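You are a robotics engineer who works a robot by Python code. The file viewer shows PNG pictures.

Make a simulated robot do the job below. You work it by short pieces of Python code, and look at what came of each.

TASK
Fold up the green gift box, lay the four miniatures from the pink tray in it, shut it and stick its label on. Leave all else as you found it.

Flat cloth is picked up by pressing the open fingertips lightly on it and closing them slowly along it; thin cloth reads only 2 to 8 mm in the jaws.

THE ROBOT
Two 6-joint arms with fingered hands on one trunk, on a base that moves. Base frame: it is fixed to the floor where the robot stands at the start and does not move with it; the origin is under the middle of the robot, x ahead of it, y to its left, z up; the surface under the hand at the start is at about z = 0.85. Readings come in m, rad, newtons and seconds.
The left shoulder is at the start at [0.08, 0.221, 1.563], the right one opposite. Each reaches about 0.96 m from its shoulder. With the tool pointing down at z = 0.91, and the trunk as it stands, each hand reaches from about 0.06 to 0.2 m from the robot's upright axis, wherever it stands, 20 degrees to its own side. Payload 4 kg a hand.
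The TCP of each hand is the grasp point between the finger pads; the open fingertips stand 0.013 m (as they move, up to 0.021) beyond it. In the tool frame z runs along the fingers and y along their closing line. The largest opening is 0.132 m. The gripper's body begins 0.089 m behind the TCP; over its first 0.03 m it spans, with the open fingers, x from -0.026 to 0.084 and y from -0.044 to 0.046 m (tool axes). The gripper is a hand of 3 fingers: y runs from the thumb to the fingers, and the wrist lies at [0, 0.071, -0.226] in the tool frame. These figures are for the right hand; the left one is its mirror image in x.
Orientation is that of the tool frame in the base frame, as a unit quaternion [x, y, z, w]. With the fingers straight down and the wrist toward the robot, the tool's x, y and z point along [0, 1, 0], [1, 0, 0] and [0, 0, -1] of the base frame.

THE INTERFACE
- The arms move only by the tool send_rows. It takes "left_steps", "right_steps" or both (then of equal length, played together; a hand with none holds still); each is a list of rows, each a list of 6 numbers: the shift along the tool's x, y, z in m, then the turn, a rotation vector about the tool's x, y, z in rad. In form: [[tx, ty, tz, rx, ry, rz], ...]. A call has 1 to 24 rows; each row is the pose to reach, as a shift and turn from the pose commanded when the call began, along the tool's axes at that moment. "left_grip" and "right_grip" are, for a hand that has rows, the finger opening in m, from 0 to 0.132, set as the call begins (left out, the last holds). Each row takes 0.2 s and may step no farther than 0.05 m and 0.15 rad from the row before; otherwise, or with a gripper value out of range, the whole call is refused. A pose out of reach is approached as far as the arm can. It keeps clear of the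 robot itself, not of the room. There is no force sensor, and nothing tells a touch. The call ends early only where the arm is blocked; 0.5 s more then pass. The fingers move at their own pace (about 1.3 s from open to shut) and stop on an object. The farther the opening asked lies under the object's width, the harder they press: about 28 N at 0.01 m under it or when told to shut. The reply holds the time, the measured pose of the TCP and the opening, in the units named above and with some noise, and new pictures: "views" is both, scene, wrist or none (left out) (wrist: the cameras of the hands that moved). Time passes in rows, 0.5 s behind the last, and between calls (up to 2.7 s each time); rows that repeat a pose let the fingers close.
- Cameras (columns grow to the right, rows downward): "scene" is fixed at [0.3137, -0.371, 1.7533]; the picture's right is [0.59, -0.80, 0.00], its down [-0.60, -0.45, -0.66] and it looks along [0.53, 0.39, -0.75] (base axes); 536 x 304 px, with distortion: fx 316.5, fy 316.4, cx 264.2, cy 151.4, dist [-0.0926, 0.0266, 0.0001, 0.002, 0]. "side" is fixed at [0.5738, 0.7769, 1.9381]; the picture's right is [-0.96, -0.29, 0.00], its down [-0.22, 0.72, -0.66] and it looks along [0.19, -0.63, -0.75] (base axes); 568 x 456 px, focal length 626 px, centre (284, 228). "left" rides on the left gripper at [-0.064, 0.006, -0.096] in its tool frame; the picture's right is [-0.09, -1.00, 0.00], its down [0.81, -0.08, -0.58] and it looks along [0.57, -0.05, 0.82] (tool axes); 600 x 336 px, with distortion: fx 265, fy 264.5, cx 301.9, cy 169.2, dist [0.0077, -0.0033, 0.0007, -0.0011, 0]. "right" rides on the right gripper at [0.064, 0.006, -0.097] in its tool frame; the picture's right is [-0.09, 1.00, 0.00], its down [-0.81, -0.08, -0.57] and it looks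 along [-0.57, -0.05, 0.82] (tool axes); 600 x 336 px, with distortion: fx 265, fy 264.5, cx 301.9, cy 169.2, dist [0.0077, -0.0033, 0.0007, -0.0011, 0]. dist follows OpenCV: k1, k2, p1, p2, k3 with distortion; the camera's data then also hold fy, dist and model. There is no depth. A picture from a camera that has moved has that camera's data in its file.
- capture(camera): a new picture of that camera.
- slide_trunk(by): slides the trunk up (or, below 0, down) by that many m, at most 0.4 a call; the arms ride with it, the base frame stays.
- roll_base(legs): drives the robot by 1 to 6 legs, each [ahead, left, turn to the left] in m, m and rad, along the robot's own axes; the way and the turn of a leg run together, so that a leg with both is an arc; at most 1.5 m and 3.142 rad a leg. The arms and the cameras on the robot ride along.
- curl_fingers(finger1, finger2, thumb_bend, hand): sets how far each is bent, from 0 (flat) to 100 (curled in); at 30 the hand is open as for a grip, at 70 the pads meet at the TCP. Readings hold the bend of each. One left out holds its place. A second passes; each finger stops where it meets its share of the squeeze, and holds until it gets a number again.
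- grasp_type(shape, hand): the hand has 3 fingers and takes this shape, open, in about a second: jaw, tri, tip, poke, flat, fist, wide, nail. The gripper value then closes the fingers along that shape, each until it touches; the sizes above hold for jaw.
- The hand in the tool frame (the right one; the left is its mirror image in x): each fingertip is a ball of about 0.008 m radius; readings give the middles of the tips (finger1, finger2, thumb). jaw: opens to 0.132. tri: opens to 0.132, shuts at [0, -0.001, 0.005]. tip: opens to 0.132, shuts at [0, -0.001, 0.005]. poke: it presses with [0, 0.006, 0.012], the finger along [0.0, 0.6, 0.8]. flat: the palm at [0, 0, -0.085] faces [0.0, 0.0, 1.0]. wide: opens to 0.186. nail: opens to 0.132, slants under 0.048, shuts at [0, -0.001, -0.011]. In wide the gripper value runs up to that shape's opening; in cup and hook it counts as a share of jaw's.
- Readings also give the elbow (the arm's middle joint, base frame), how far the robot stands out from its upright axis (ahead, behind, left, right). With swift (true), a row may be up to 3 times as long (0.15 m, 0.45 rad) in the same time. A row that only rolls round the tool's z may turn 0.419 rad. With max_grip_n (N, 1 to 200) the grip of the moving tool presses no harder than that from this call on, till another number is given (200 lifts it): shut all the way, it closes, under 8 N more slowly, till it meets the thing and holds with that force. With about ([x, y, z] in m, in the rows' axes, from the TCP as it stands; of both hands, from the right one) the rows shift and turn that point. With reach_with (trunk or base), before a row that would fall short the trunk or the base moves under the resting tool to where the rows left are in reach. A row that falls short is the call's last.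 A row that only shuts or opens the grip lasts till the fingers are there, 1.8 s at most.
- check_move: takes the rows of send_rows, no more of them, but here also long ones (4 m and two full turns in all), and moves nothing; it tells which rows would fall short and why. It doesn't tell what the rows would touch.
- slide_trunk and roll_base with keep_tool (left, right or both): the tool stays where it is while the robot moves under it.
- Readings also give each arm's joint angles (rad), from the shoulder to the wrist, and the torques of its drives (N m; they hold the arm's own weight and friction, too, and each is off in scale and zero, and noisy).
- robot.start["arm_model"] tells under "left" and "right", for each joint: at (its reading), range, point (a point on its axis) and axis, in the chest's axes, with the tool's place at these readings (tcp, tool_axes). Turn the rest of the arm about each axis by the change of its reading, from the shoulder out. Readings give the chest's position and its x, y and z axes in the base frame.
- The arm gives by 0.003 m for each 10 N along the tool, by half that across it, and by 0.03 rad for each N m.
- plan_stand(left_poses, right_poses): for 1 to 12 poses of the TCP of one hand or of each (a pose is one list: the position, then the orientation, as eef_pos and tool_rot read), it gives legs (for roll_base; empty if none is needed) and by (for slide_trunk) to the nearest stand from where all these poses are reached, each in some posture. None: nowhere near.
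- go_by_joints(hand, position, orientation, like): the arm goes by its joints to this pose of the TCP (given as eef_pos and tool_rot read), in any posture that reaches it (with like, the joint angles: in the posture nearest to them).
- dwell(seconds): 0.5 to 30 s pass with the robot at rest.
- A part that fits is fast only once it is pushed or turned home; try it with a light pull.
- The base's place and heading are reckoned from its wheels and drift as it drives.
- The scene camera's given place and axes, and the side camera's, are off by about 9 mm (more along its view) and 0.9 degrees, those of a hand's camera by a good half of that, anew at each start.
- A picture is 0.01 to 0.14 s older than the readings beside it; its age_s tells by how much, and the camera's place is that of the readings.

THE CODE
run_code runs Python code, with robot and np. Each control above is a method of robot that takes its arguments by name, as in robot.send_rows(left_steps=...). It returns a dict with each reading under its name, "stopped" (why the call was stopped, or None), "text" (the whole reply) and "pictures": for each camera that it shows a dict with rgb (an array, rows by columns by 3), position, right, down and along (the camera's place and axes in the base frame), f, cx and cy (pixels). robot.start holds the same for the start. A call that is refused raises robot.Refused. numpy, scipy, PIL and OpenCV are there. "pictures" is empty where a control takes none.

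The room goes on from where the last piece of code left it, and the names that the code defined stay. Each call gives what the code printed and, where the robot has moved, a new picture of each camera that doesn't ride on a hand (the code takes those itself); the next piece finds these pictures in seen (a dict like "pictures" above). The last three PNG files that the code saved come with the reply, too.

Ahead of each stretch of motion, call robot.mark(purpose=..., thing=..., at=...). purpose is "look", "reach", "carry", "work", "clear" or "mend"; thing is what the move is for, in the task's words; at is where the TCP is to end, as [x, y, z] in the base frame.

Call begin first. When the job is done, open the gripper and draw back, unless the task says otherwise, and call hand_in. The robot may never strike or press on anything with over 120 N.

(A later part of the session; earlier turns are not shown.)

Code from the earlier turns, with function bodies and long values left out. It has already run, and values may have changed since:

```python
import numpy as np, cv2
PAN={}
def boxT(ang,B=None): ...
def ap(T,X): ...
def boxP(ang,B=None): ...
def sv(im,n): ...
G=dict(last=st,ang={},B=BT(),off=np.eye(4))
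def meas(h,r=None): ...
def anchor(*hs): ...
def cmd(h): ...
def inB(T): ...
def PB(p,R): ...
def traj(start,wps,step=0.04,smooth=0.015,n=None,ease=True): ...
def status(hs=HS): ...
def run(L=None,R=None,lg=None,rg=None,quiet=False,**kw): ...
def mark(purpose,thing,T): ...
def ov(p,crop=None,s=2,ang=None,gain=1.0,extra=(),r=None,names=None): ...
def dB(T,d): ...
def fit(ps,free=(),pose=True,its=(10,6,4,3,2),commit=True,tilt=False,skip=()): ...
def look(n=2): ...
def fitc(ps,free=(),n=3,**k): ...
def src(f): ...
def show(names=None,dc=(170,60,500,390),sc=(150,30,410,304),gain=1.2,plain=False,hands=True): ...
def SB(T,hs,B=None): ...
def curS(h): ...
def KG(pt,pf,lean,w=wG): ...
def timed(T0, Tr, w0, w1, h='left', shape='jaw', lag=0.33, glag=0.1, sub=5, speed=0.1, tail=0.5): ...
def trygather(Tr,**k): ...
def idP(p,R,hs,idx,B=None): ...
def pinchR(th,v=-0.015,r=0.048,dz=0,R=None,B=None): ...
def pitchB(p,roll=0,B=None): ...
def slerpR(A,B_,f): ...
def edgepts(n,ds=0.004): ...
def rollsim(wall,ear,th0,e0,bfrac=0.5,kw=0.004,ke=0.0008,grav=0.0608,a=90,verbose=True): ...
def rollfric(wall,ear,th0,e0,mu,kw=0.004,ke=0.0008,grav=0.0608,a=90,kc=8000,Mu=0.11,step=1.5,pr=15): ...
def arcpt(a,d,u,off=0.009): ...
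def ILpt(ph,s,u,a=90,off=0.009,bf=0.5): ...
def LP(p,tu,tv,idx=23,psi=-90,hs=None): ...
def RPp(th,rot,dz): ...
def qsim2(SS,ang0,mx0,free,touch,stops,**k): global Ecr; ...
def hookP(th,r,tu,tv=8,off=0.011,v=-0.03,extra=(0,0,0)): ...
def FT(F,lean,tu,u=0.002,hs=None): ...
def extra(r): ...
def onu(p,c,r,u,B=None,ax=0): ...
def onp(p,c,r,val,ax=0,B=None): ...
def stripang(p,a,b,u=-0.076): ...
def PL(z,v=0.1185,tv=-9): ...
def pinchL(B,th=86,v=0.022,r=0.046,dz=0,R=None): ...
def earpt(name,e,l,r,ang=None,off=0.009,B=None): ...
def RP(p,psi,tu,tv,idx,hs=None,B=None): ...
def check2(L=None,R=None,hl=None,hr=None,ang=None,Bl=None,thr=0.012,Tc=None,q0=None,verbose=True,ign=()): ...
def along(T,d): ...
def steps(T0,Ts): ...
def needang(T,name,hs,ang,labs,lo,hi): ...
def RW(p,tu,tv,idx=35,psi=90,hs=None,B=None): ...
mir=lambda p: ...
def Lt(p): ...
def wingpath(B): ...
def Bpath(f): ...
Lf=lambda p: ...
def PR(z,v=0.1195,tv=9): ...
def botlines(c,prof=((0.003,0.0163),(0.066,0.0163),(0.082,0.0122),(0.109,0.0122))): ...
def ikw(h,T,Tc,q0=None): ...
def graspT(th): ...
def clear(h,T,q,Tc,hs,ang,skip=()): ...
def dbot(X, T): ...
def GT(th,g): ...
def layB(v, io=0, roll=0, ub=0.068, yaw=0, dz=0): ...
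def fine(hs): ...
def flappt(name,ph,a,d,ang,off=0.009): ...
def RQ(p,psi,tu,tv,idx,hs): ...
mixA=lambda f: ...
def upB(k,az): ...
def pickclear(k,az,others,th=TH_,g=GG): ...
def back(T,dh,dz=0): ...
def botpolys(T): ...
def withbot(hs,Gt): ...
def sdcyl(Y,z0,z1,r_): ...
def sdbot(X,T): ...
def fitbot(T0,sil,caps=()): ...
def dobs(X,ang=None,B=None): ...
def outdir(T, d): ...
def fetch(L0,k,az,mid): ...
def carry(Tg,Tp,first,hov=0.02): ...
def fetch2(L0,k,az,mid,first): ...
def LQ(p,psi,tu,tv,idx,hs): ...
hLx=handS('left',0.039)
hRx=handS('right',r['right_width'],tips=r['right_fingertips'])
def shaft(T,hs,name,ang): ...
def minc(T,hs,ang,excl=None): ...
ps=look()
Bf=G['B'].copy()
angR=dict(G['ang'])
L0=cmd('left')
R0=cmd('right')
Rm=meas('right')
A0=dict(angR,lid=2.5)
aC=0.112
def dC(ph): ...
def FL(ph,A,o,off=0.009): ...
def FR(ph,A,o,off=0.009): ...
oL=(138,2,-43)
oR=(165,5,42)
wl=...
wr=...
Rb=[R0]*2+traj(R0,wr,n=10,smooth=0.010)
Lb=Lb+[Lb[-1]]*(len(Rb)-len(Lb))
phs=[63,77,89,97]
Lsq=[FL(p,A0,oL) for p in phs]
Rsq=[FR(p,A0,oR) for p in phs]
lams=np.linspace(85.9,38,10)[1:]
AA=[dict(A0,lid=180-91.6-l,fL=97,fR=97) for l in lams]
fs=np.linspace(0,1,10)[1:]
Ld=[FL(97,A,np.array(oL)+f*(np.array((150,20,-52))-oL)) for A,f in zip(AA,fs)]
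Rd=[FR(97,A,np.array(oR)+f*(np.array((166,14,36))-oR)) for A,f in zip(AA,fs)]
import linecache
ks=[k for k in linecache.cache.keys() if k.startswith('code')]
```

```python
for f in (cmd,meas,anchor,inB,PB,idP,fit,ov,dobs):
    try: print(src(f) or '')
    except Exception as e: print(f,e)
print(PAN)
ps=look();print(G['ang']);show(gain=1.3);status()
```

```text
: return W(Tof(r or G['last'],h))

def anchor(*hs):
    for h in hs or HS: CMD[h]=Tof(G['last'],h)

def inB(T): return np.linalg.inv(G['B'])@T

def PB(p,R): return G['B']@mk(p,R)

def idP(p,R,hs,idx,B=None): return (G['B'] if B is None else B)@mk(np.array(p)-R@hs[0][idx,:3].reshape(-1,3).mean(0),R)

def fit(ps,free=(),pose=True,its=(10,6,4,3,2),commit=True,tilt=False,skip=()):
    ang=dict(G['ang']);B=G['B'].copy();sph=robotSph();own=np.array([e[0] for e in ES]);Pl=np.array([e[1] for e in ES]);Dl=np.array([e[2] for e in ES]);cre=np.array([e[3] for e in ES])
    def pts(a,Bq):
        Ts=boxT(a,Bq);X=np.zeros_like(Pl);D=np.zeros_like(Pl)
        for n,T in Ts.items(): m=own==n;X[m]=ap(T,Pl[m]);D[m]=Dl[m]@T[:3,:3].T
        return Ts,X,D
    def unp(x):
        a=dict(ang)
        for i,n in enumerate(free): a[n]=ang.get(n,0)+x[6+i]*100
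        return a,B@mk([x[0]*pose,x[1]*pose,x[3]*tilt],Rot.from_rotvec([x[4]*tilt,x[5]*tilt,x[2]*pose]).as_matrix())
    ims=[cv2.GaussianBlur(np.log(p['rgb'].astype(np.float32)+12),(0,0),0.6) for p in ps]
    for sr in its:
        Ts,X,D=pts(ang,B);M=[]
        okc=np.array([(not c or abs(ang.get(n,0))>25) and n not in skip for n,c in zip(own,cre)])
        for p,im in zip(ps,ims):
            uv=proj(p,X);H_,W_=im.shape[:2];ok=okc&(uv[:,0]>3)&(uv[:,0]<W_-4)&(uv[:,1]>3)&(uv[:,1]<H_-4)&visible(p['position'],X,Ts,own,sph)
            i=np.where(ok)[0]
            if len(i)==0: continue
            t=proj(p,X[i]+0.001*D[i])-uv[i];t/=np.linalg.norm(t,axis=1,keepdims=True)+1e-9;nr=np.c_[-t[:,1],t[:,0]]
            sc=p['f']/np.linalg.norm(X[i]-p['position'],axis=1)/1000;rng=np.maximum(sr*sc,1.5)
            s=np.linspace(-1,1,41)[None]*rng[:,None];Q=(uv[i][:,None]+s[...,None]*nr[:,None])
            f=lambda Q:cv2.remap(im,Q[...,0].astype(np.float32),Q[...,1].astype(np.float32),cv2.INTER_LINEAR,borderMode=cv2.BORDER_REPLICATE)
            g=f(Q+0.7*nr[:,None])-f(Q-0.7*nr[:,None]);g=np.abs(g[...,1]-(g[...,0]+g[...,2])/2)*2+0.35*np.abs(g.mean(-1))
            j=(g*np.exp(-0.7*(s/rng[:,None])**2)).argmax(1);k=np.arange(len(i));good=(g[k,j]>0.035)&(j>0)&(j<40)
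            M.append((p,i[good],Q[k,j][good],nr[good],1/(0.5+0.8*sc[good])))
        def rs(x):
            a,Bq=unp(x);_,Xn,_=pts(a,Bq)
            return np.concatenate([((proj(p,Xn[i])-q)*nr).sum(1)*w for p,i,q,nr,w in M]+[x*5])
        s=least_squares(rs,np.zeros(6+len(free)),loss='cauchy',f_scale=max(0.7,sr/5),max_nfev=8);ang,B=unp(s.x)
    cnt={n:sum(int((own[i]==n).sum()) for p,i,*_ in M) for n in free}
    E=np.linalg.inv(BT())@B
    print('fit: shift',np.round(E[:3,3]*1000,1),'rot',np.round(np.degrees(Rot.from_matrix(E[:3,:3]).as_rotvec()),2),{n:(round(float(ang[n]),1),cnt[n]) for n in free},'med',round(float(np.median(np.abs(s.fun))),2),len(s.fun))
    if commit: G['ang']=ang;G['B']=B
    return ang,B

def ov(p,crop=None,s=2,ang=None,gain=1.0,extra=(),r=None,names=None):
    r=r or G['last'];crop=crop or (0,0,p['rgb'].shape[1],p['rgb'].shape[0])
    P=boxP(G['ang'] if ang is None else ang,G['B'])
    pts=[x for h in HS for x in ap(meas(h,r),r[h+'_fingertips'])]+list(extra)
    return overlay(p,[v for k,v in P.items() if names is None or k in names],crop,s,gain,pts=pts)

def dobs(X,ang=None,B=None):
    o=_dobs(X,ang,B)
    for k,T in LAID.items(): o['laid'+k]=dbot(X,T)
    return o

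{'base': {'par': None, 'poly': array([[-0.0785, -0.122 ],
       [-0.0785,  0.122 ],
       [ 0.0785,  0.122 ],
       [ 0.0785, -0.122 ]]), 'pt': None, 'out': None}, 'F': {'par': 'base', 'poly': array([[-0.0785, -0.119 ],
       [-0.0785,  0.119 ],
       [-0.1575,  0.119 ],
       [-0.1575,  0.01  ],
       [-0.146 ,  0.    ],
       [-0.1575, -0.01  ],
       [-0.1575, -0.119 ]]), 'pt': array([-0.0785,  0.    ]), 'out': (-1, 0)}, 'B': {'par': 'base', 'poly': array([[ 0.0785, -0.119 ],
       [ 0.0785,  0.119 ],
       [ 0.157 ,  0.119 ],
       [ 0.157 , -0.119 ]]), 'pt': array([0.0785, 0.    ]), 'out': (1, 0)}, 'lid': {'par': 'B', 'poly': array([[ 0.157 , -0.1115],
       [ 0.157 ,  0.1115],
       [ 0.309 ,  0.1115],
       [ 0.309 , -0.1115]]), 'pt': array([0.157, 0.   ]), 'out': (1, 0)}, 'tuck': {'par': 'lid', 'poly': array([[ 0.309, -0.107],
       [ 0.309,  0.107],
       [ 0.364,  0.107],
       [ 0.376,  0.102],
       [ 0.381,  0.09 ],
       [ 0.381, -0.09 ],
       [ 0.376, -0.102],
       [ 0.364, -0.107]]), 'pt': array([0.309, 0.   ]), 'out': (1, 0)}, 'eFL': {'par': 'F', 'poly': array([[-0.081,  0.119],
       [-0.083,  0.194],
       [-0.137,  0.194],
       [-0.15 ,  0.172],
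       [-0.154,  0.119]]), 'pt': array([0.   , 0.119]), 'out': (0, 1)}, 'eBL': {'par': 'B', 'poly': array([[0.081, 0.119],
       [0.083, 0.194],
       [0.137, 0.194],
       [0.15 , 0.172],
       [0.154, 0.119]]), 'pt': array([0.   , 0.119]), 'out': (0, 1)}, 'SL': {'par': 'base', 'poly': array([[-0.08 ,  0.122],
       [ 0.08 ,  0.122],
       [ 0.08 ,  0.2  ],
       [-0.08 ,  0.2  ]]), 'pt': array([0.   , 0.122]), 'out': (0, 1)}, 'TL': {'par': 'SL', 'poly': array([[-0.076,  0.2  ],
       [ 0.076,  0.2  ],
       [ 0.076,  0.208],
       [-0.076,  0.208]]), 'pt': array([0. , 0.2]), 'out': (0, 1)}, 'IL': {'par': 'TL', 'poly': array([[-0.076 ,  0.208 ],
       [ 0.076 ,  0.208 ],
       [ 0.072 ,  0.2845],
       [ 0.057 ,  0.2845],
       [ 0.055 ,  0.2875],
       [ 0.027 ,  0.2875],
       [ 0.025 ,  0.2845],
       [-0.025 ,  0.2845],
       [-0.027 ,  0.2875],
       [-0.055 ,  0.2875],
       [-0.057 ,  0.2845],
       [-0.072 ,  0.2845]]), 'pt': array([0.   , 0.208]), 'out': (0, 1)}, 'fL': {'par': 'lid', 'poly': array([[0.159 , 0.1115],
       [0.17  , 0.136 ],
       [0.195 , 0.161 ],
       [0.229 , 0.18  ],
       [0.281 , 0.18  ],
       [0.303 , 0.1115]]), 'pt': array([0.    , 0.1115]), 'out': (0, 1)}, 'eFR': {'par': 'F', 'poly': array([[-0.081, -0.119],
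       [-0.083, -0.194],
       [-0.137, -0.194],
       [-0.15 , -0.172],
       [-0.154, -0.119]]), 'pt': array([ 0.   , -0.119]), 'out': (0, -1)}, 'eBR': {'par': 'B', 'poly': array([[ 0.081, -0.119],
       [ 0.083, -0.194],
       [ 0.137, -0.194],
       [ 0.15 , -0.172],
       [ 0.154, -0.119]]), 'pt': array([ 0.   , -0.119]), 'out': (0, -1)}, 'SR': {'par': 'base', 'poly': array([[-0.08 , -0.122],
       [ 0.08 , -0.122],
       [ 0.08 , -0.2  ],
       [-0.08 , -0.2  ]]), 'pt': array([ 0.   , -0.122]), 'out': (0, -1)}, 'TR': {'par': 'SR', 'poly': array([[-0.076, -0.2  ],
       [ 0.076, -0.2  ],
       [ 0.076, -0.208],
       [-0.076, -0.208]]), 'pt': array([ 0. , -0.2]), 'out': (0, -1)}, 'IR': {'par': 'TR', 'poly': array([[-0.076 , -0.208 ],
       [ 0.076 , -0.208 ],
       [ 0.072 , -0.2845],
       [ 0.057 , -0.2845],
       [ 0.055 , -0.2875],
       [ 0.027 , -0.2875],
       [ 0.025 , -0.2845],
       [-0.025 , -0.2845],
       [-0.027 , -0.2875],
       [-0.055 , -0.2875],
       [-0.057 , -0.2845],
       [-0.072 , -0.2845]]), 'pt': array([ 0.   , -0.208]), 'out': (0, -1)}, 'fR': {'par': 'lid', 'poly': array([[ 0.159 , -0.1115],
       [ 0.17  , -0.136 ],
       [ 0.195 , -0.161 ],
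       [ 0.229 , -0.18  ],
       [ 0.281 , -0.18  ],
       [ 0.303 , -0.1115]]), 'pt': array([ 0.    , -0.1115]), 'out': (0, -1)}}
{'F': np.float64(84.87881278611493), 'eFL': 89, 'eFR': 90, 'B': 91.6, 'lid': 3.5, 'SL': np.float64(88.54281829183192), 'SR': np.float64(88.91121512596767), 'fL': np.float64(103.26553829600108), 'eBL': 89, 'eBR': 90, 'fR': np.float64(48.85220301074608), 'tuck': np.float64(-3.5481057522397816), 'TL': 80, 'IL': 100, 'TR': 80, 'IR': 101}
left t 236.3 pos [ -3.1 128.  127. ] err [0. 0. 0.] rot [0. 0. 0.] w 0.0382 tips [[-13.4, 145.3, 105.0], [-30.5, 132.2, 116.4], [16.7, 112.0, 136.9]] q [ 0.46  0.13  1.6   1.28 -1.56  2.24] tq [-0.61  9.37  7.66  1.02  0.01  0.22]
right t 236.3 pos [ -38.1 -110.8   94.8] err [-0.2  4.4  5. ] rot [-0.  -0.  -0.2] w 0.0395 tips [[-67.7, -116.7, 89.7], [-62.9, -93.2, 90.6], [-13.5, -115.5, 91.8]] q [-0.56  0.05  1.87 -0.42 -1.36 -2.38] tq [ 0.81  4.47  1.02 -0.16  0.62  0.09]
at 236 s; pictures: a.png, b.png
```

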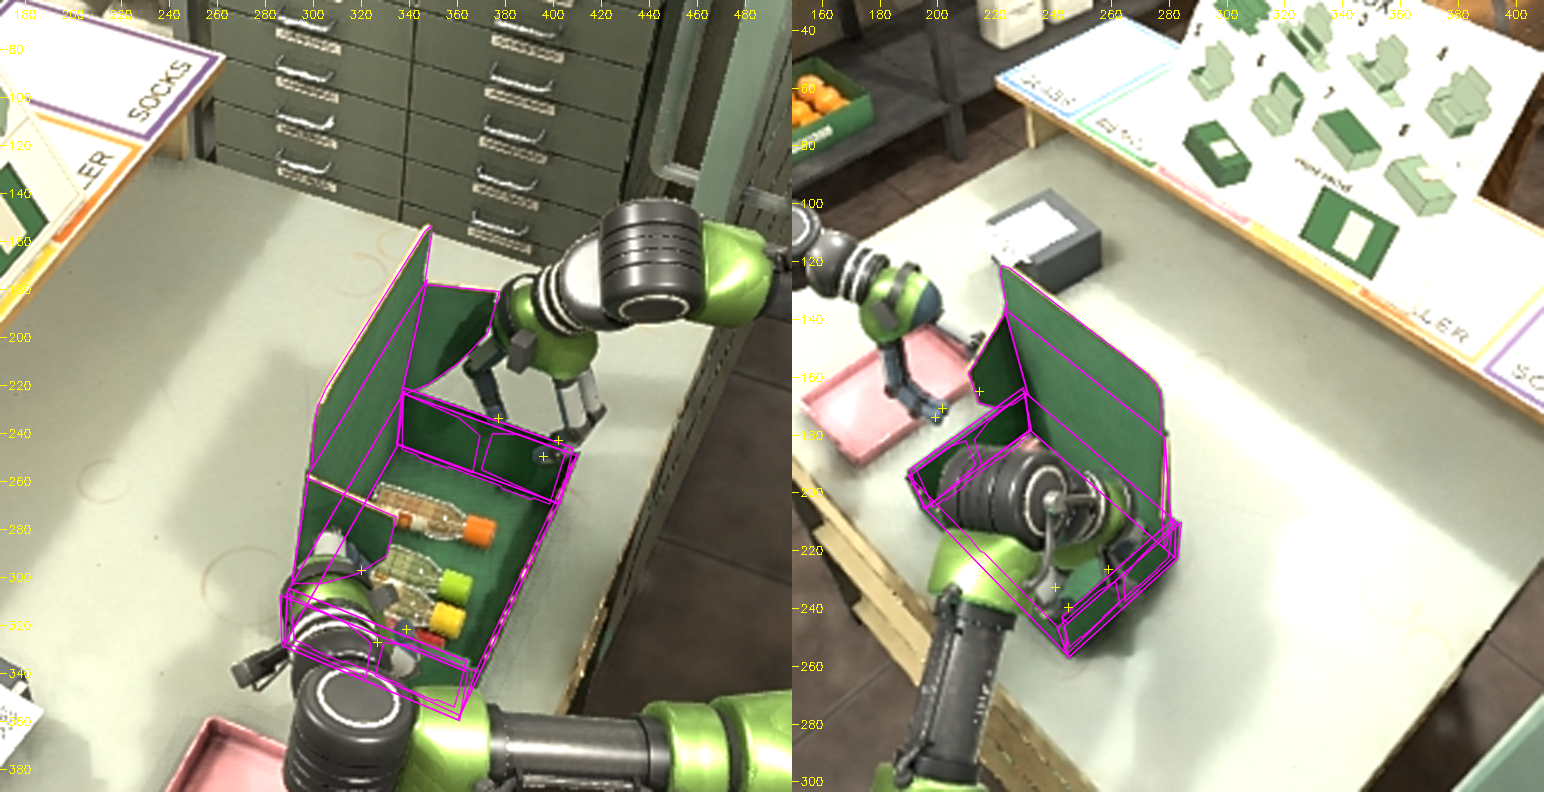

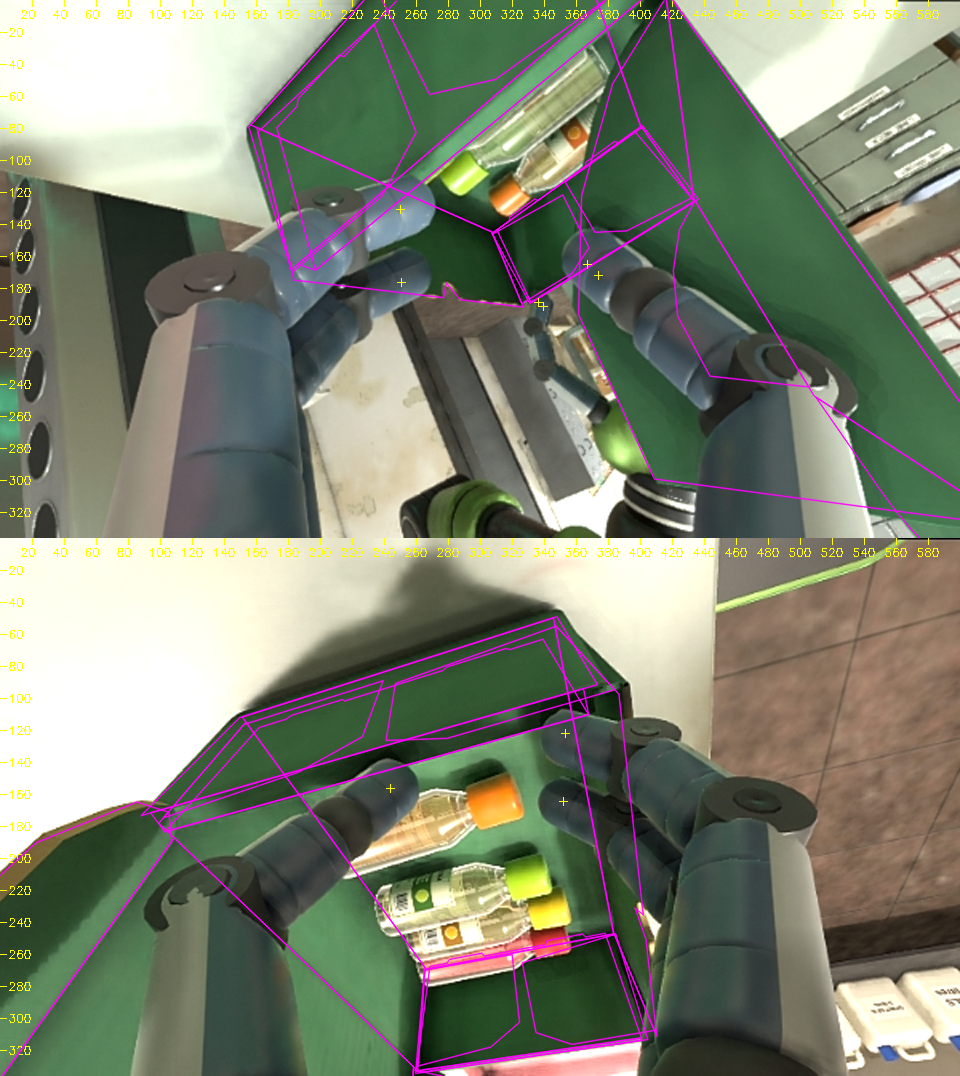

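```python
wl=[LQ(flappt('fL',75,0.062,0.053,A0,off=0.010),135,1,-41,35,hLx),LQ(flappt('fL',50,0.066,0.052,A0,off=0.015),136,1,-41,35,hLx),FL(50,A0,oL,0.016),FL(52,A0,oL,0.011)]
Lb=traj(L0,wl,n=9,smooth=0.006)
wr=[dB(Rm,(-0.008,-0.006,0.020)),RQ((-0.072,-0.168,0.132),167,4,20,23,hRx),RQ((-0.030,-0.198,0.170),166,5,34,23,hRx),RQ((0.030,-0.174,0.190),165,5,41,23,hRx),FR(51,A0,oR,0.011)]
Rb=[R0]*2+traj(R0,wr,n=10,smooth=0.010)
Lb=Lb+[Lb[-1]]*(len(Rb)-len(Lb))
print(steps(L0,Lb+Lsq),steps(R0,Rb+Rsq))
check2(Lb[4:],Rb[4:],hl=hLx,hr=hRx,ang=dict(A0,fL=50,fR=50),thr=0.012)
check2(Lb[:5],Rb[:5],hl=hLx,hr=hRx,ang=dict(A0,fL=103,fR=50),thr=0.012)
check2(Lsq,Rsq,hl=hLx,hr=hRx,ang=[dict(A0,fL=p,fR=p) for p in phs],thr=0.012)
for oLe,oRe in(((138,8,-43),(166,14,36)),((145,10,-46),(166,14,36)),((140,14,-40),(166,14,36))):
    Ld=[FL(97,A,np.array(oL)+f*(np.array(oLe)-oL)) for A,f in zip(AA,fs)];Rd=[FR(97,A,np.array(oR)+f*(np.array(oRe)-oR)) for A,f in zip(AA,fs)]
    check2(Ld,Rd,hl=hLx,hr=hRx,ang=AA,thr=0.015)
for T in Rb: print(np.round(ap(inB(T),hRx[0][[11,23,35],:3])*1000).tolist())
print(np.round(boxP(dict(A0,fR=50),np.eye(4))['fR']*1000))
```

```text
(np.float64(0.0126), 0.014) (np.float64(0.0335), 0.101)
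n 8 jointmargin {'left': (0.39, 4, 0), 'right': (0.38, 5, 3)} maxdq {'left': 0.04, 'right': 0.15} qend {'left': [0.5, 0.25, 1.57, 1.31, -1.6, 2.36], 'right': [-0.06, 0.16, 1.83, 0.34, -1.18, -2.51]}
   l th-fL 1@4 ; r f2-fR 1@7 ; r f1-fR 9@7 ; l f1-fL 12@4 ; LR - 271@7,th,f2
n 5 jointmargin {'left': (0.39, 4, 3), 'right': (0.49, 2, 4)} maxdq {'left': 0.04, 'right': 0.13} qend {'left': [0.52, 0.26, 1.46, 1.29, -1.61, 2.22], 'right': [-0.35, -0.08, 2.07, -0.19, -1.29, -2.48]}
   r f1-TR -4@0 ; r th-TR -4@0 ; r f1-SR -3@0 ; r th-SR -3@0 ; r th-IR -3@0 ; r f1-IR -2@0 ; r f1-eFR -1@0 ; r th-fR 3@3 ; r th-eFR 8@0 ; l th-fL 9@0 ; r f1-F 9@0 ; r f2-IR 10@0 ; r f2-TR 10@0 ; LR - 218@0,th,f2
n 4 jointmargin {'left': (0.42, 4, 0), 'right': (0.52, 5, 0)} maxdq {'left': 0.02, 'right': 0.02} qend {'left': [0.46, 0.19, 1.65, 1.3, -1.56, 2.38], 'right': [-0.12, 0.14, 1.85, 0.29, -1.16, -2.44]}
   l th-fL -0@0 ; r f2-fR -0@3 ; l f2-fL 12@0 ; LR - 217@3,th,f2
n 9 jointmargin {'left': (0.45, 4, 2), 'right': (0.57, 5, 0)} maxdq {'left': 0.04, 'right': 0.04} qend {'left': [0.55, -0.04, 1.72, 1.35, -1.52, 2.15], 'right': [-0.24, -0.15, 1.99, 0.03, -0.88, -2.32]}
   r f2-fR -0@0 ; l th-fL -0@7 ; l th-lid 10@8 ; l f2-SL 12@8 ; l f2-TL 12@8 ; l f2-F 14@8 ; LR - 217@0,th,f2
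n 9 jointmargin {'left': (0.45, 4, 0), 'right': (0.57, 5, 0)} maxdq {'left': 0.04, 'right': 0.04} qend {'left': [0.57, -0.08, 1.74, 1.36, -1.44, 2.24], 'right': [-0.24, -0.15, 1.99, 0.03, -0.88, -2.32]}
   r f2-fR -0@0 ; l th-fL -0@5 ; l f1-TL 9@8 ; l f1-SL 9@8 ; l th-lid 12@8 ; l f2-SL 13@8 ; l f2-F 13@8 ; l f2-TL 13@8 ; l f2-IL 14@8 ; l f1-eFL 15@8 ; LR - 217@2,th,f2
n 9 jointmargin {'left': (0.46, 4, 0), 'right': (0.57, 5, 0)} maxdq {'left': 0.04, 'right': 0.04} qend {'left': [0.55, -0.12, 1.8, 1.33, -1.41, 2.11], 'right': [-0.24, -0.15, 1.99, 0.03, -0.88, -2.32]}
   r f2-fR -0@0 ; l th-fL -0@7 ; l f2-SL 9@8 ; l th-lid 9@8 ; l f2-TL 9@8 ; l f2-F 11@8 ; l f2-IL 11@8 ; l f2-eFL 13@8 ; l f1-TL 14@8 ; l f1-SL 14@8 ; LR - 217@0,th,f2
[[-68.0, -121.0, 85.0], [-63.0, -98.0, 85.0], [-10.0, -121.0, 85.0]]
[[-68.0, -121.0, 85.0], [-63.0, -98.0, 85.0], [-10.0, -121.0, 85.0]]
[[-73.0, -123.0, 102.0], [-69.0, -100.0, 103.0], [-15.0, -123.0, 102.0]]
[[-76.0, -145.0, 114.0], [-71.0, -122.0, 117.0], [-18.0, -145.0, 116.0]]
[[-77.0, -169.0, 120.0], [-72.0, -146.0, 125.0], [-19.0, -170.0, 122.0]]
[[-74.0, -190.0, 126.0], [-69.0, -168.0, 134.0], [-17.0, -192.0, 129.0]]
[[-59.0, -202.0, 139.0], [-54.0, -181.0, 149.0], [-1.0, -205.0, 142.0]]
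[[-42.0, -213.0, 152.0], [-36.0, -193.0, 164.0], [16.0, -217.0, 155.0]]
[[-14.0, -208.0, 164.0], [-8.0, -189.0, 177.0], [44.0, -213.0, 166.0]]
[[16.0, -194.0, 172.0], [22.0, -177.0, 187.0], [74.0, -200.0, 174.0]]
[[33.0, -174.0, 175.0], [39.0, -157.0, 190.0], [91.0, -180.0, 176.0]]
[[40.0, -161.0, 174.0], [46.0, -144.0, 190.0], [98.0, -167.0, 176.0]]
[[  76. -112.   81.]
 [  57. -127.   91.]
 [  36. -143.  115.]
 [  19. -156.  148.]
 [  15. -156.  199.]
 [  66. -112.  225.]]
at 236 s; pictures: none, as the robot has not moved
```

```python
wr=[dB(Rm,(-0.010,-0.006,0.020)),RQ((-0.078,-0.168,0.131),167,4,20,23,hRx),RQ((-0.032,-0.199,0.170),166,5,34,23,hRx),RQ((0.030,-0.174,0.190),165,5,41,23,hRx),FR(51,A0,oR,0.011)]
Rb=[R0]*2+traj(R0,wr,n=10,smooth=0.010)
mark('reach','side flaps of the lid of the green gift box',Rb[-1])
r=run(Lb,Rb)
G['ang'].update(fL=52,fR=51,lid=3)
ps=look();fitc(ps,('F','B','lid','fR','fL'),n=3);show(gain=1.3)
```

```text
left t 240.2 pos [ 26.4 158.9 178.5] err [ 2.  -0.4 -0.4] rot [ 0.1 -0.1 -0.3] w 0.0386 tips [[15.3, 175.2, 156.1], [-1.2, 162.0, 168.3], [47.0, 143.2, 189.3]] q [ 0.5   0.24  1.59  1.32 -1.61  2.36] tq [ 0.54 12.1   7.49  0.82  0.1   0.13]
right t 240.2 pos [  69.4 -162.2  182.6] err [-0.3  0.4  0.1] rot [-0.1 -0.3 -0.3] w 0.0392 tips [[40.0, -159.4, 172.8], [46.3, -142.5, 189.9], [97.3, -166.9, 176.8]] q [-0.06  0.14  1.86  0.32 -1.18 -2.49] tq [ 0.49 10.74  7.45  0.28  0.54  0.08]
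fit: shift [-25.5  96.1   0. ] rot [0.   0.   0.58] {'F': (86.4, 140), 'B': (89.6, 40), 'lid': (3.8, 0), 'fR': (59.3, 104), 'fL': (51.1, 86)} med 0.39 829
fit: shift [-25.5  96.1   0. ] rot [0.   0.   0.57] {'F': (86.4, 142), 'B': (89.6, 40), 'lid': (3.9, 0), 'fR': (59.2, 103), 'fL': (51.0, 86)} med 0.4 829
fit: shift [-25.5  96.1   0. ] rot [0.   0.   0.58] {'F': (86.4, 140), 'B': (89.5, 40), 'lid': (3.9, 0), 'fR': (59.3, 103), 'fL': (51.1, 88)} med 0.4 828
at 240 s; pictures: scene, side, a.png, b.png
```

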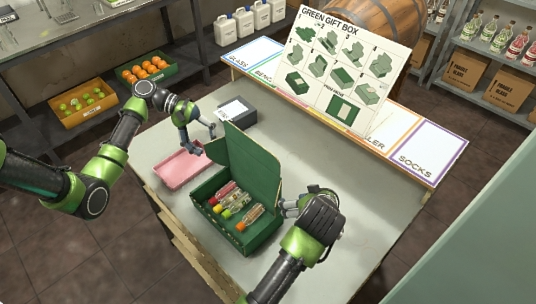

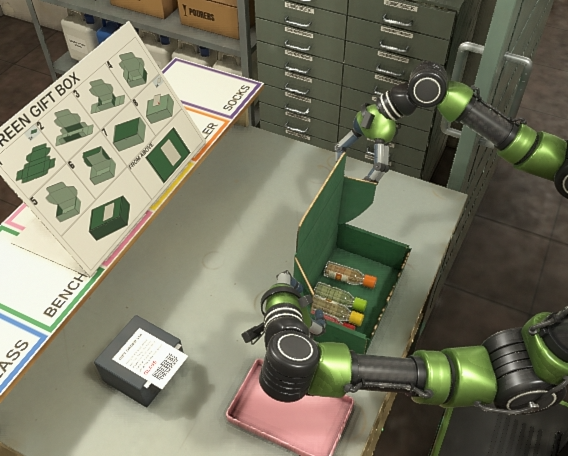

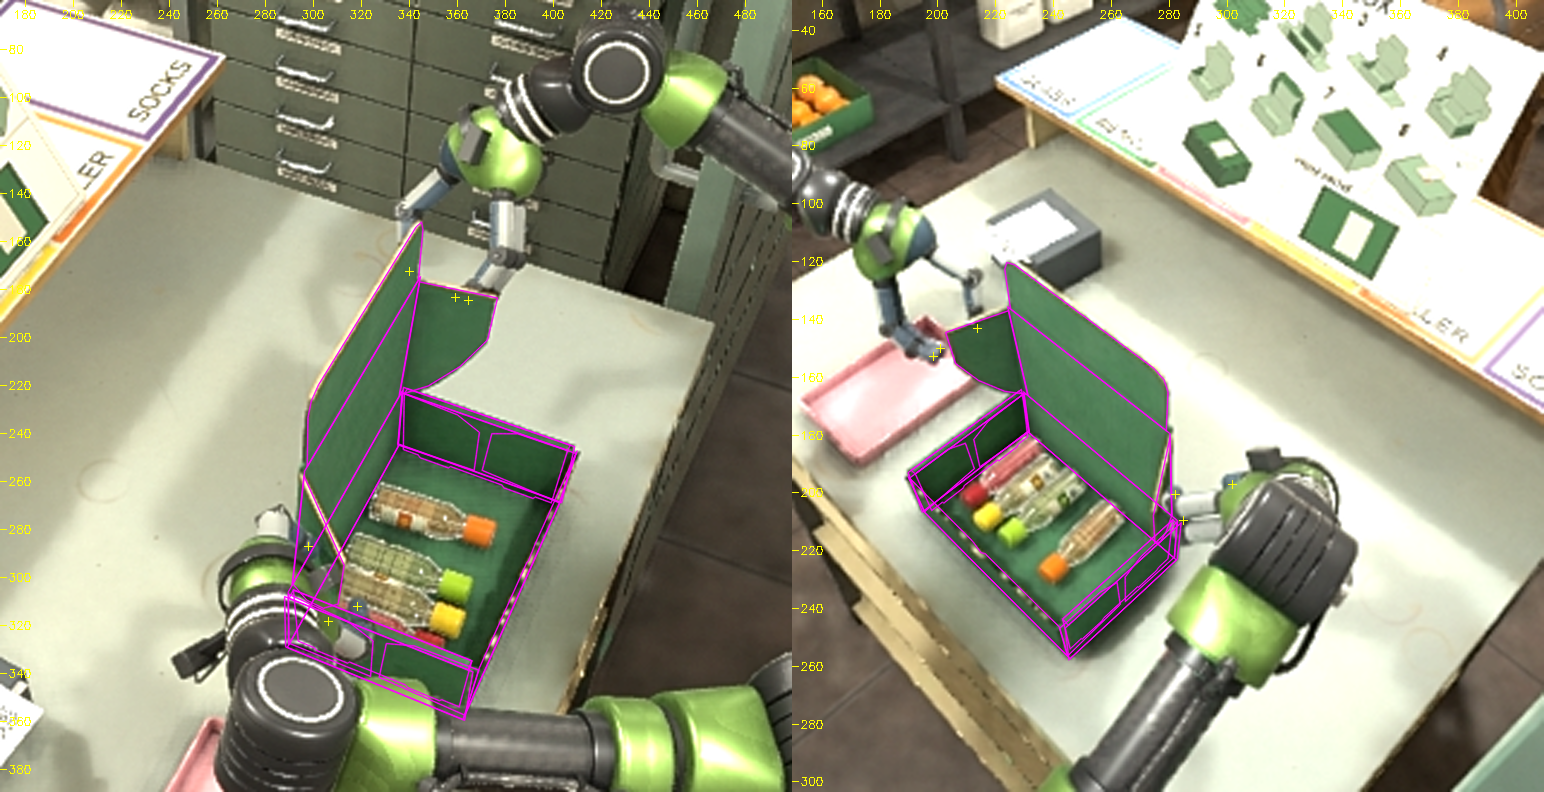

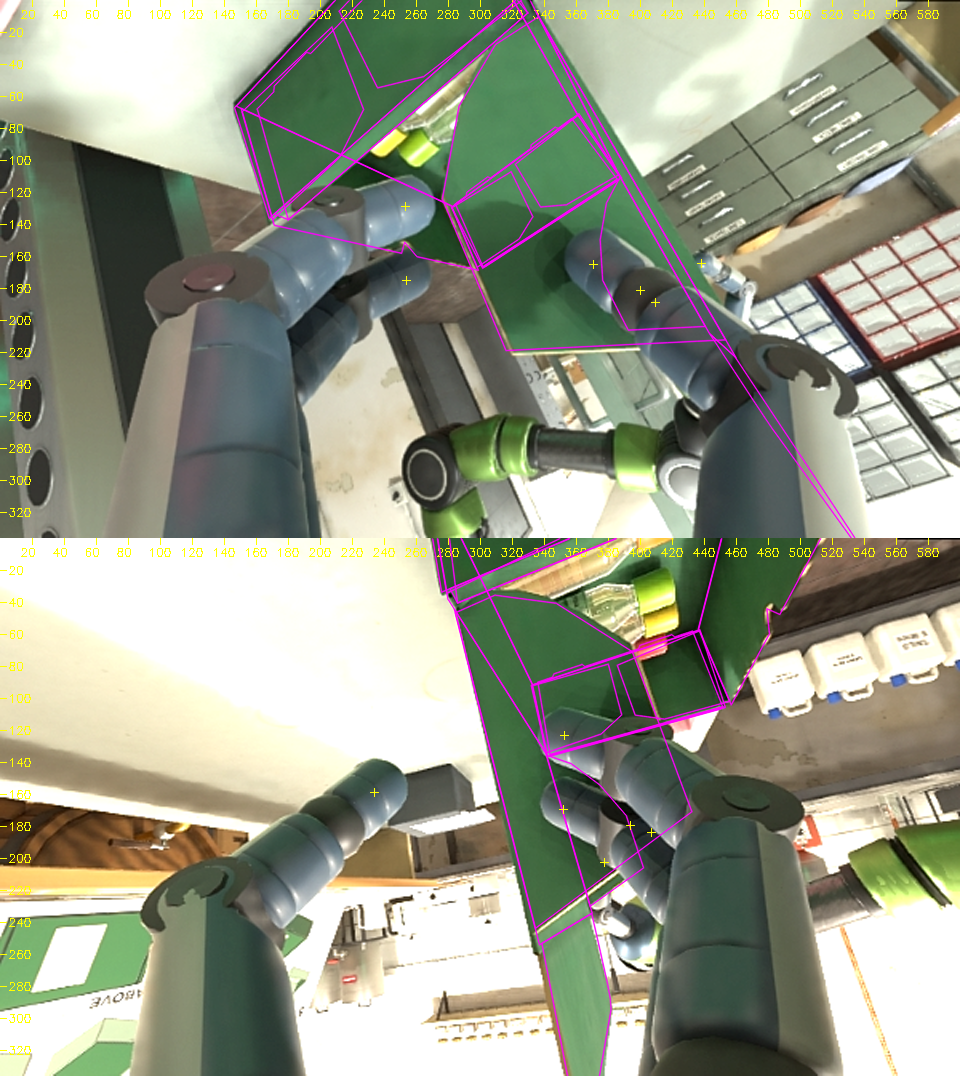

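```python
def onflap(name,X,ang=None,B=None):
    ang=G['ang'] if ang is None else ang;B=G['B'] if B is None else B
    T=boxT(ang,B)[name];x=ap(np.linalg.inv(T),np.atleast_2d(X));s=1 if name=='fL' else -1
    return np.c_[x[:,0]-0.157,s*x[:,1]-0.1115,-x[:,2]]
for h,n,hs in(('left','fL',hLx),('right','fR',hRx)):
    print(h,np.round(onflap(n,ap(meas(h),G['last'][h+'_fingertips']))*1000,1).tolist())
    print('  model',np.round(onflap(n,ap(meas(h),hs[0][[11,23,35],:3]))*1000,1).tolist())
    print('  old frame',np.round(onflap(n,ap(meas(h),G['last'][h+'_fingertips']),dict(A0,fL=51,fR=59),Bf)*1000,1).tolist())
check2([meas('left')],[meas('right')],hl=hLx,hr=hRx)
for c in('left','right','side','scene'):
    print(c,end=' ');fit([G['ps'][c]],('lid','fR','fL'),commit=False)
sv(np.hstack([ov(G['ps']['right'],(280,60,480,280),4,names=[],gain=1.6),ov(G['ps']['left'],(280,40,480,260),4,names=[],gain=1.6)]),'a.png')
```

```text
left [[80.1, 83.3, 15.7], [93.2, 87.6, -4.4], [111.3, 37.2, 11.5]]
  model [[80.2, 83.7, 15.3], [92.9, 87.5, -4.7], [111.1, 36.3, 11.5]]
  old frame [[80.8, 83.1, 14.6], [94.1, 87.0, -5.4], [111.6, 36.6, 11.2]]
right [[95.5, 52.4, 23.7], [112.2, 37.4, 13.1], [96.0, 7.3, 60.0]]
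  model [[96.9, 53.0, 24.7], [111.8, 37.9, 13.4], [95.1, 6.7, 59.6]]
  old frame [[95.7, 50.0, 25.9], [112.3, 34.9, 15.2], [95.6, 4.6, 61.8]]
n 1 jointmargin {'left': (0.41, 4, 0), 'right': (0.5, 5, 0)} maxdq {'left': 0.0, 'right': 0.0} qend {'left': [0.5, 0.25, 1.58, 1.31, -1.6, 2.36], 'right': [-0.06, 0.15, 1.84, 0.33, -1.18, -2.5]}
   l th-fL 2@0 ; r f2-fR 4@0 ; l f2-fL 11@0 ; LR - 270@0,th,f2
left fit: shift [-24.2  97.2   0. ] rot [0.   0.   0.84] {'lid': (2.5, 0), 'fR': (59.3, 0), 'fL': (54.7, 35)} med 0.49 108
right fit: shift [-25.2  96.4   0. ] rot [0.   0.   0.57] {'lid': (3.4, 0), 'fR': (62.1, 25), 'fL': (56.6, 3)} med 0.35 136
side fit: shift [-26.   96.3   0. ] rot [0.  0.  0.8] {'lid': (4.1, 0), 'fR': (61.0, 43), 'fL': (49.8, 19)} med 0.3 269
scene fit: shift [-26.2  95.4   0. ] rot [0.   0.   0.91] {'lid': (3.6, 0), 'fR': (58.1, 33), 'fL': (51.2, 43)} med 0.31 358
at 240 s; pictures: a.png
```

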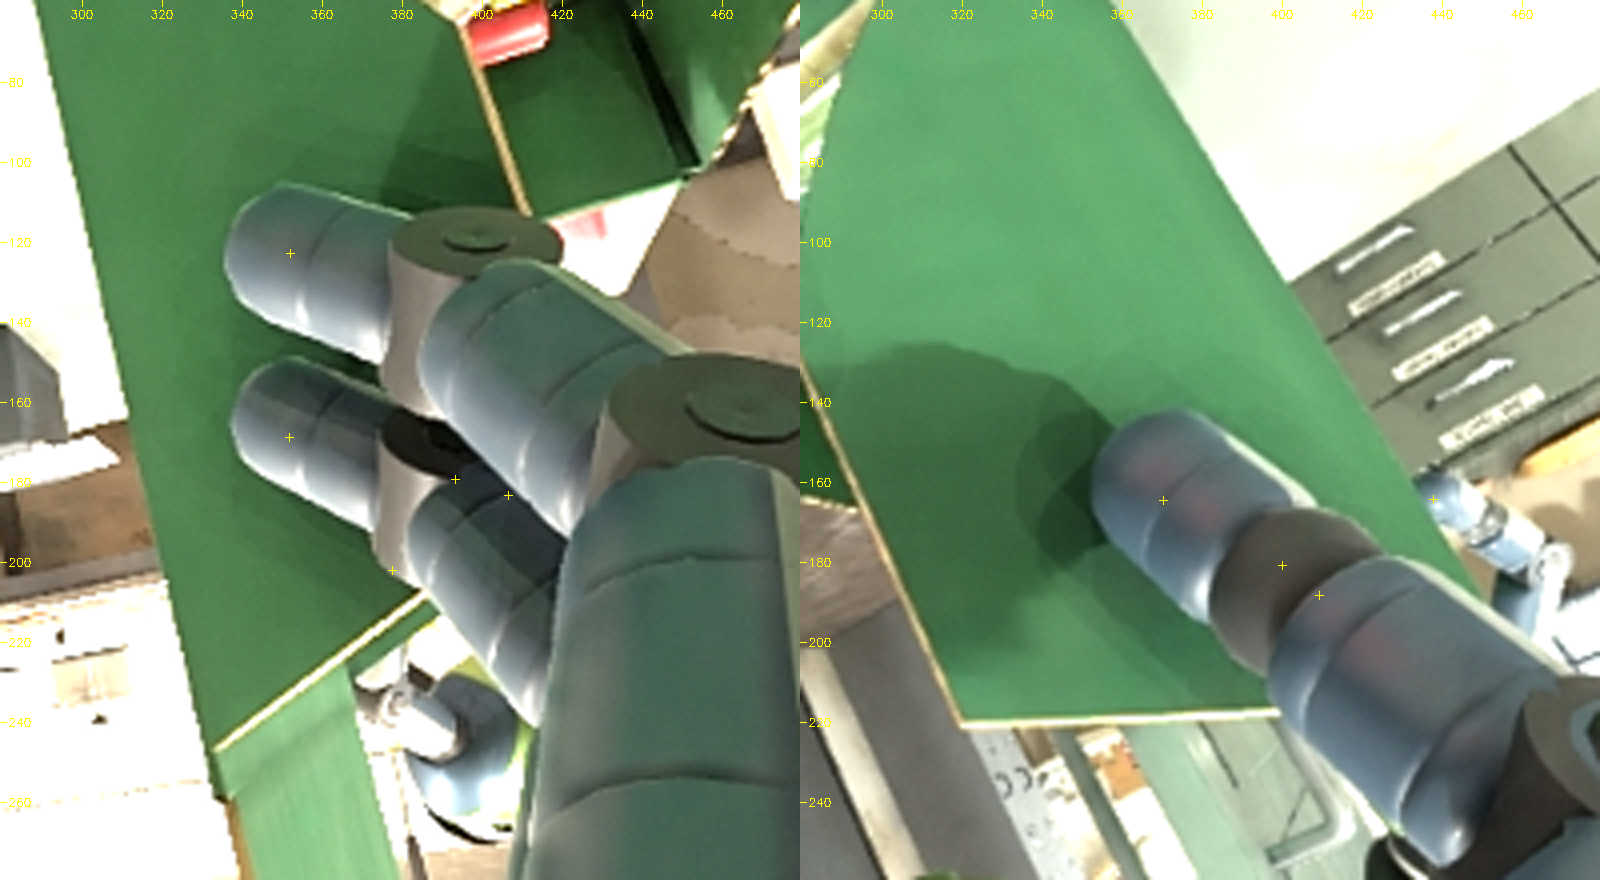

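```python
X=ap(meas('right'),hRx[0][:24,:3]);o=onflap('fR',X,dict(G['ang'],fR=60));print(np.round(np.c_[o[12:],hRx[0][12:24,3]]*1000).tolist())
Bf=G['B'].copy();Bi=np.linalg.inv(Bf);A0=dict(G['ang'],B=90,lid=3.5)
anchor();L0=cmd('left');R0=cmd('right')
for p in (60,70,80,90,97):
    T=FR(p,A0,oR);X=ap(T,hRx[0][:24,:3]);o=onflap('fR',X,dict(A0,fR=p));print(p,np.round(o[[17,18,19,20,21,22,23,11]]*1000).tolist())
```

```text
[[181.0, 71.0, 67.0, 10.0], [174.0, 71.0, 57.0, 10.0], [167.0, 71.0, 47.0, 10.0], [160.0, 71.0, 37.0, 10.0], [153.0, 71.0, 27.0, 10.0], [145.0, 65.0, 24.0, 10.0], [137.0, 59.0, 20.0, 10.0], [129.0, 53.0, 17.0, 10.0], [125.0, 49.0, 16.0, 9.0], [120.0, 46.0, 16.0, 8.0], [116.0, 42.0, 15.0, 8.0], [112.0, 38.0, 14.0, 8.0]]
60 [[145.0, 63.0, 19.0], [137.0, 57.0, 16.0], [129.0, 52.0, 13.0], [125.0, 48.0, 12.0], [121.0, 44.0, 11.0], [116.0, 40.0, 10.0], [112.0, 36.0, 9.0], [97.0, 51.0, 21.0]]
70 [[145.0, 60.0, 24.0], [137.0, 55.0, 20.0], [129.0, 49.0, 15.0], [125.0, 46.0, 14.0], [121.0, 42.0, 12.0], [116.0, 38.0, 11.0], [112.0, 35.0, 9.0], [97.0, 47.0, 23.0]]
80 [[145.0, 55.0, 28.0], [137.0, 51.0, 23.0], [129.0, 47.0, 18.0], [125.0, 43.0, 15.0], [121.0, 40.0, 13.0], [116.0, 37.0, 11.0], [112.0, 33.0, 9.0], [97.0, 43.0, 25.0]]
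90 [[145.0, 50.0, 32.0], [137.0, 47.0, 26.0], [129.0, 44.0, 20.0], [125.0, 41.0, 17.0], [121.0, 38.0, 14.0], [116.0, 35.0, 12.0], [112.0, 32.0, 9.0], [97.0, 39.0, 26.0]]
97 [[145.0, 47.0, 34.0], [137.0, 44.0, 27.0], [129.0, 41.0, 21.0], [125.0, 39.0, 18.0], [121.0, 36.0, 15.0], [116.0, 34.0, 12.0], [112.0, 31.0, 9.0], [97.0, 36.0, 27.0]]
at 240 s; pictures: none, as the robot has not moved
```

```python
Lsq=[FL(p,A0,oL) for p in (56,66,78,89,97)];Rsq=[FR(p,A0,oR) for p in (60,68,79,89,97)]
print(steps(L0,Lsq),steps(R0,Rsq))
mark('work','side flaps of the lid of the green gift box',Rsq[-1])
r=run(Lsq,Rsq)
G['ang'].update(fL=97,fR=97)
ps=look();fitc(ps,('F','B','lid','fR','fL'),n=3);show(gain=1.3)
for h,n in(('left','fL'),('right','fR')):
    print(h,np.round(onflap(n,ap(meas(h),G['last'][h+'_fingertips']))*1000,1).tolist())
```

```text
(np.float64(0.0072), 0.016) (np.float64(0.0066), 0.016)
left t 241.9 pos [ 18.4 133.5 176.7] err [-0.1  0.7 -2. ] rot [-0.2 -0.   0.3] w 0.0369 tips [[7.1, 149.5, 154.2], [-9.3, 136.3, 166.5], [38.4, 118.4, 187.2]] q [ 0.47  0.17  1.68  1.3  -1.56  2.4 ] tq [-0.57  9.73  7.21  1.03 -0.06  0.22]
right t 241.9 pos [  63.1 -135.   181.3] err [-0.2  0.7 -1. ] rot [0.1 0.2 0.2] w 0.039 tips [[33.7, -132.4, 171.7], [40.4, -116.4, 188.2], [91.0, -139.4, 175.3]] q [-0.12  0.14  1.86  0.3  -1.18 -2.46] tq [-0.7  12.88  6.81  0.82  0.76  0.39]
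fit: shift [-25.8  96.8   0. ] rot [0.  0.  0.4] {'F': (86.7, 141), 'B': (88.8, 31), 'lid': (6.6, 0), 'fR': (98.6, 102), 'fL': (100.0, 80)} med 0.38 768
fit: shift [-25.8  96.8   0. ] rot [0.   0.   0.41] {'F': (86.7, 141), 'B': (88.9, 31), 'lid': (6.4, 0), 'fR': (98.7, 103), 'fL': (99.9, 80)} med 0.39 768
fit: shift [-25.8  96.8   0. ] rot [0.  0.  0.4] {'F': (86.7, 141), 'B': (88.8, 31), 'lid': (6.5, 0), 'fR': (98.7, 102), 'fL': (100.0, 81)} med 0.4 766
left [[81.2, 58.4, 48.2], [95.0, 75.7, 37.7], [111.2, 30.0, 11.7]]
right [[96.1, 33.3, 26.8], [111.9, 27.6, 9.8], [94.3, -24.5, 25.0]]
at 242 s; pictures: scene, side, a.png, b.png
```

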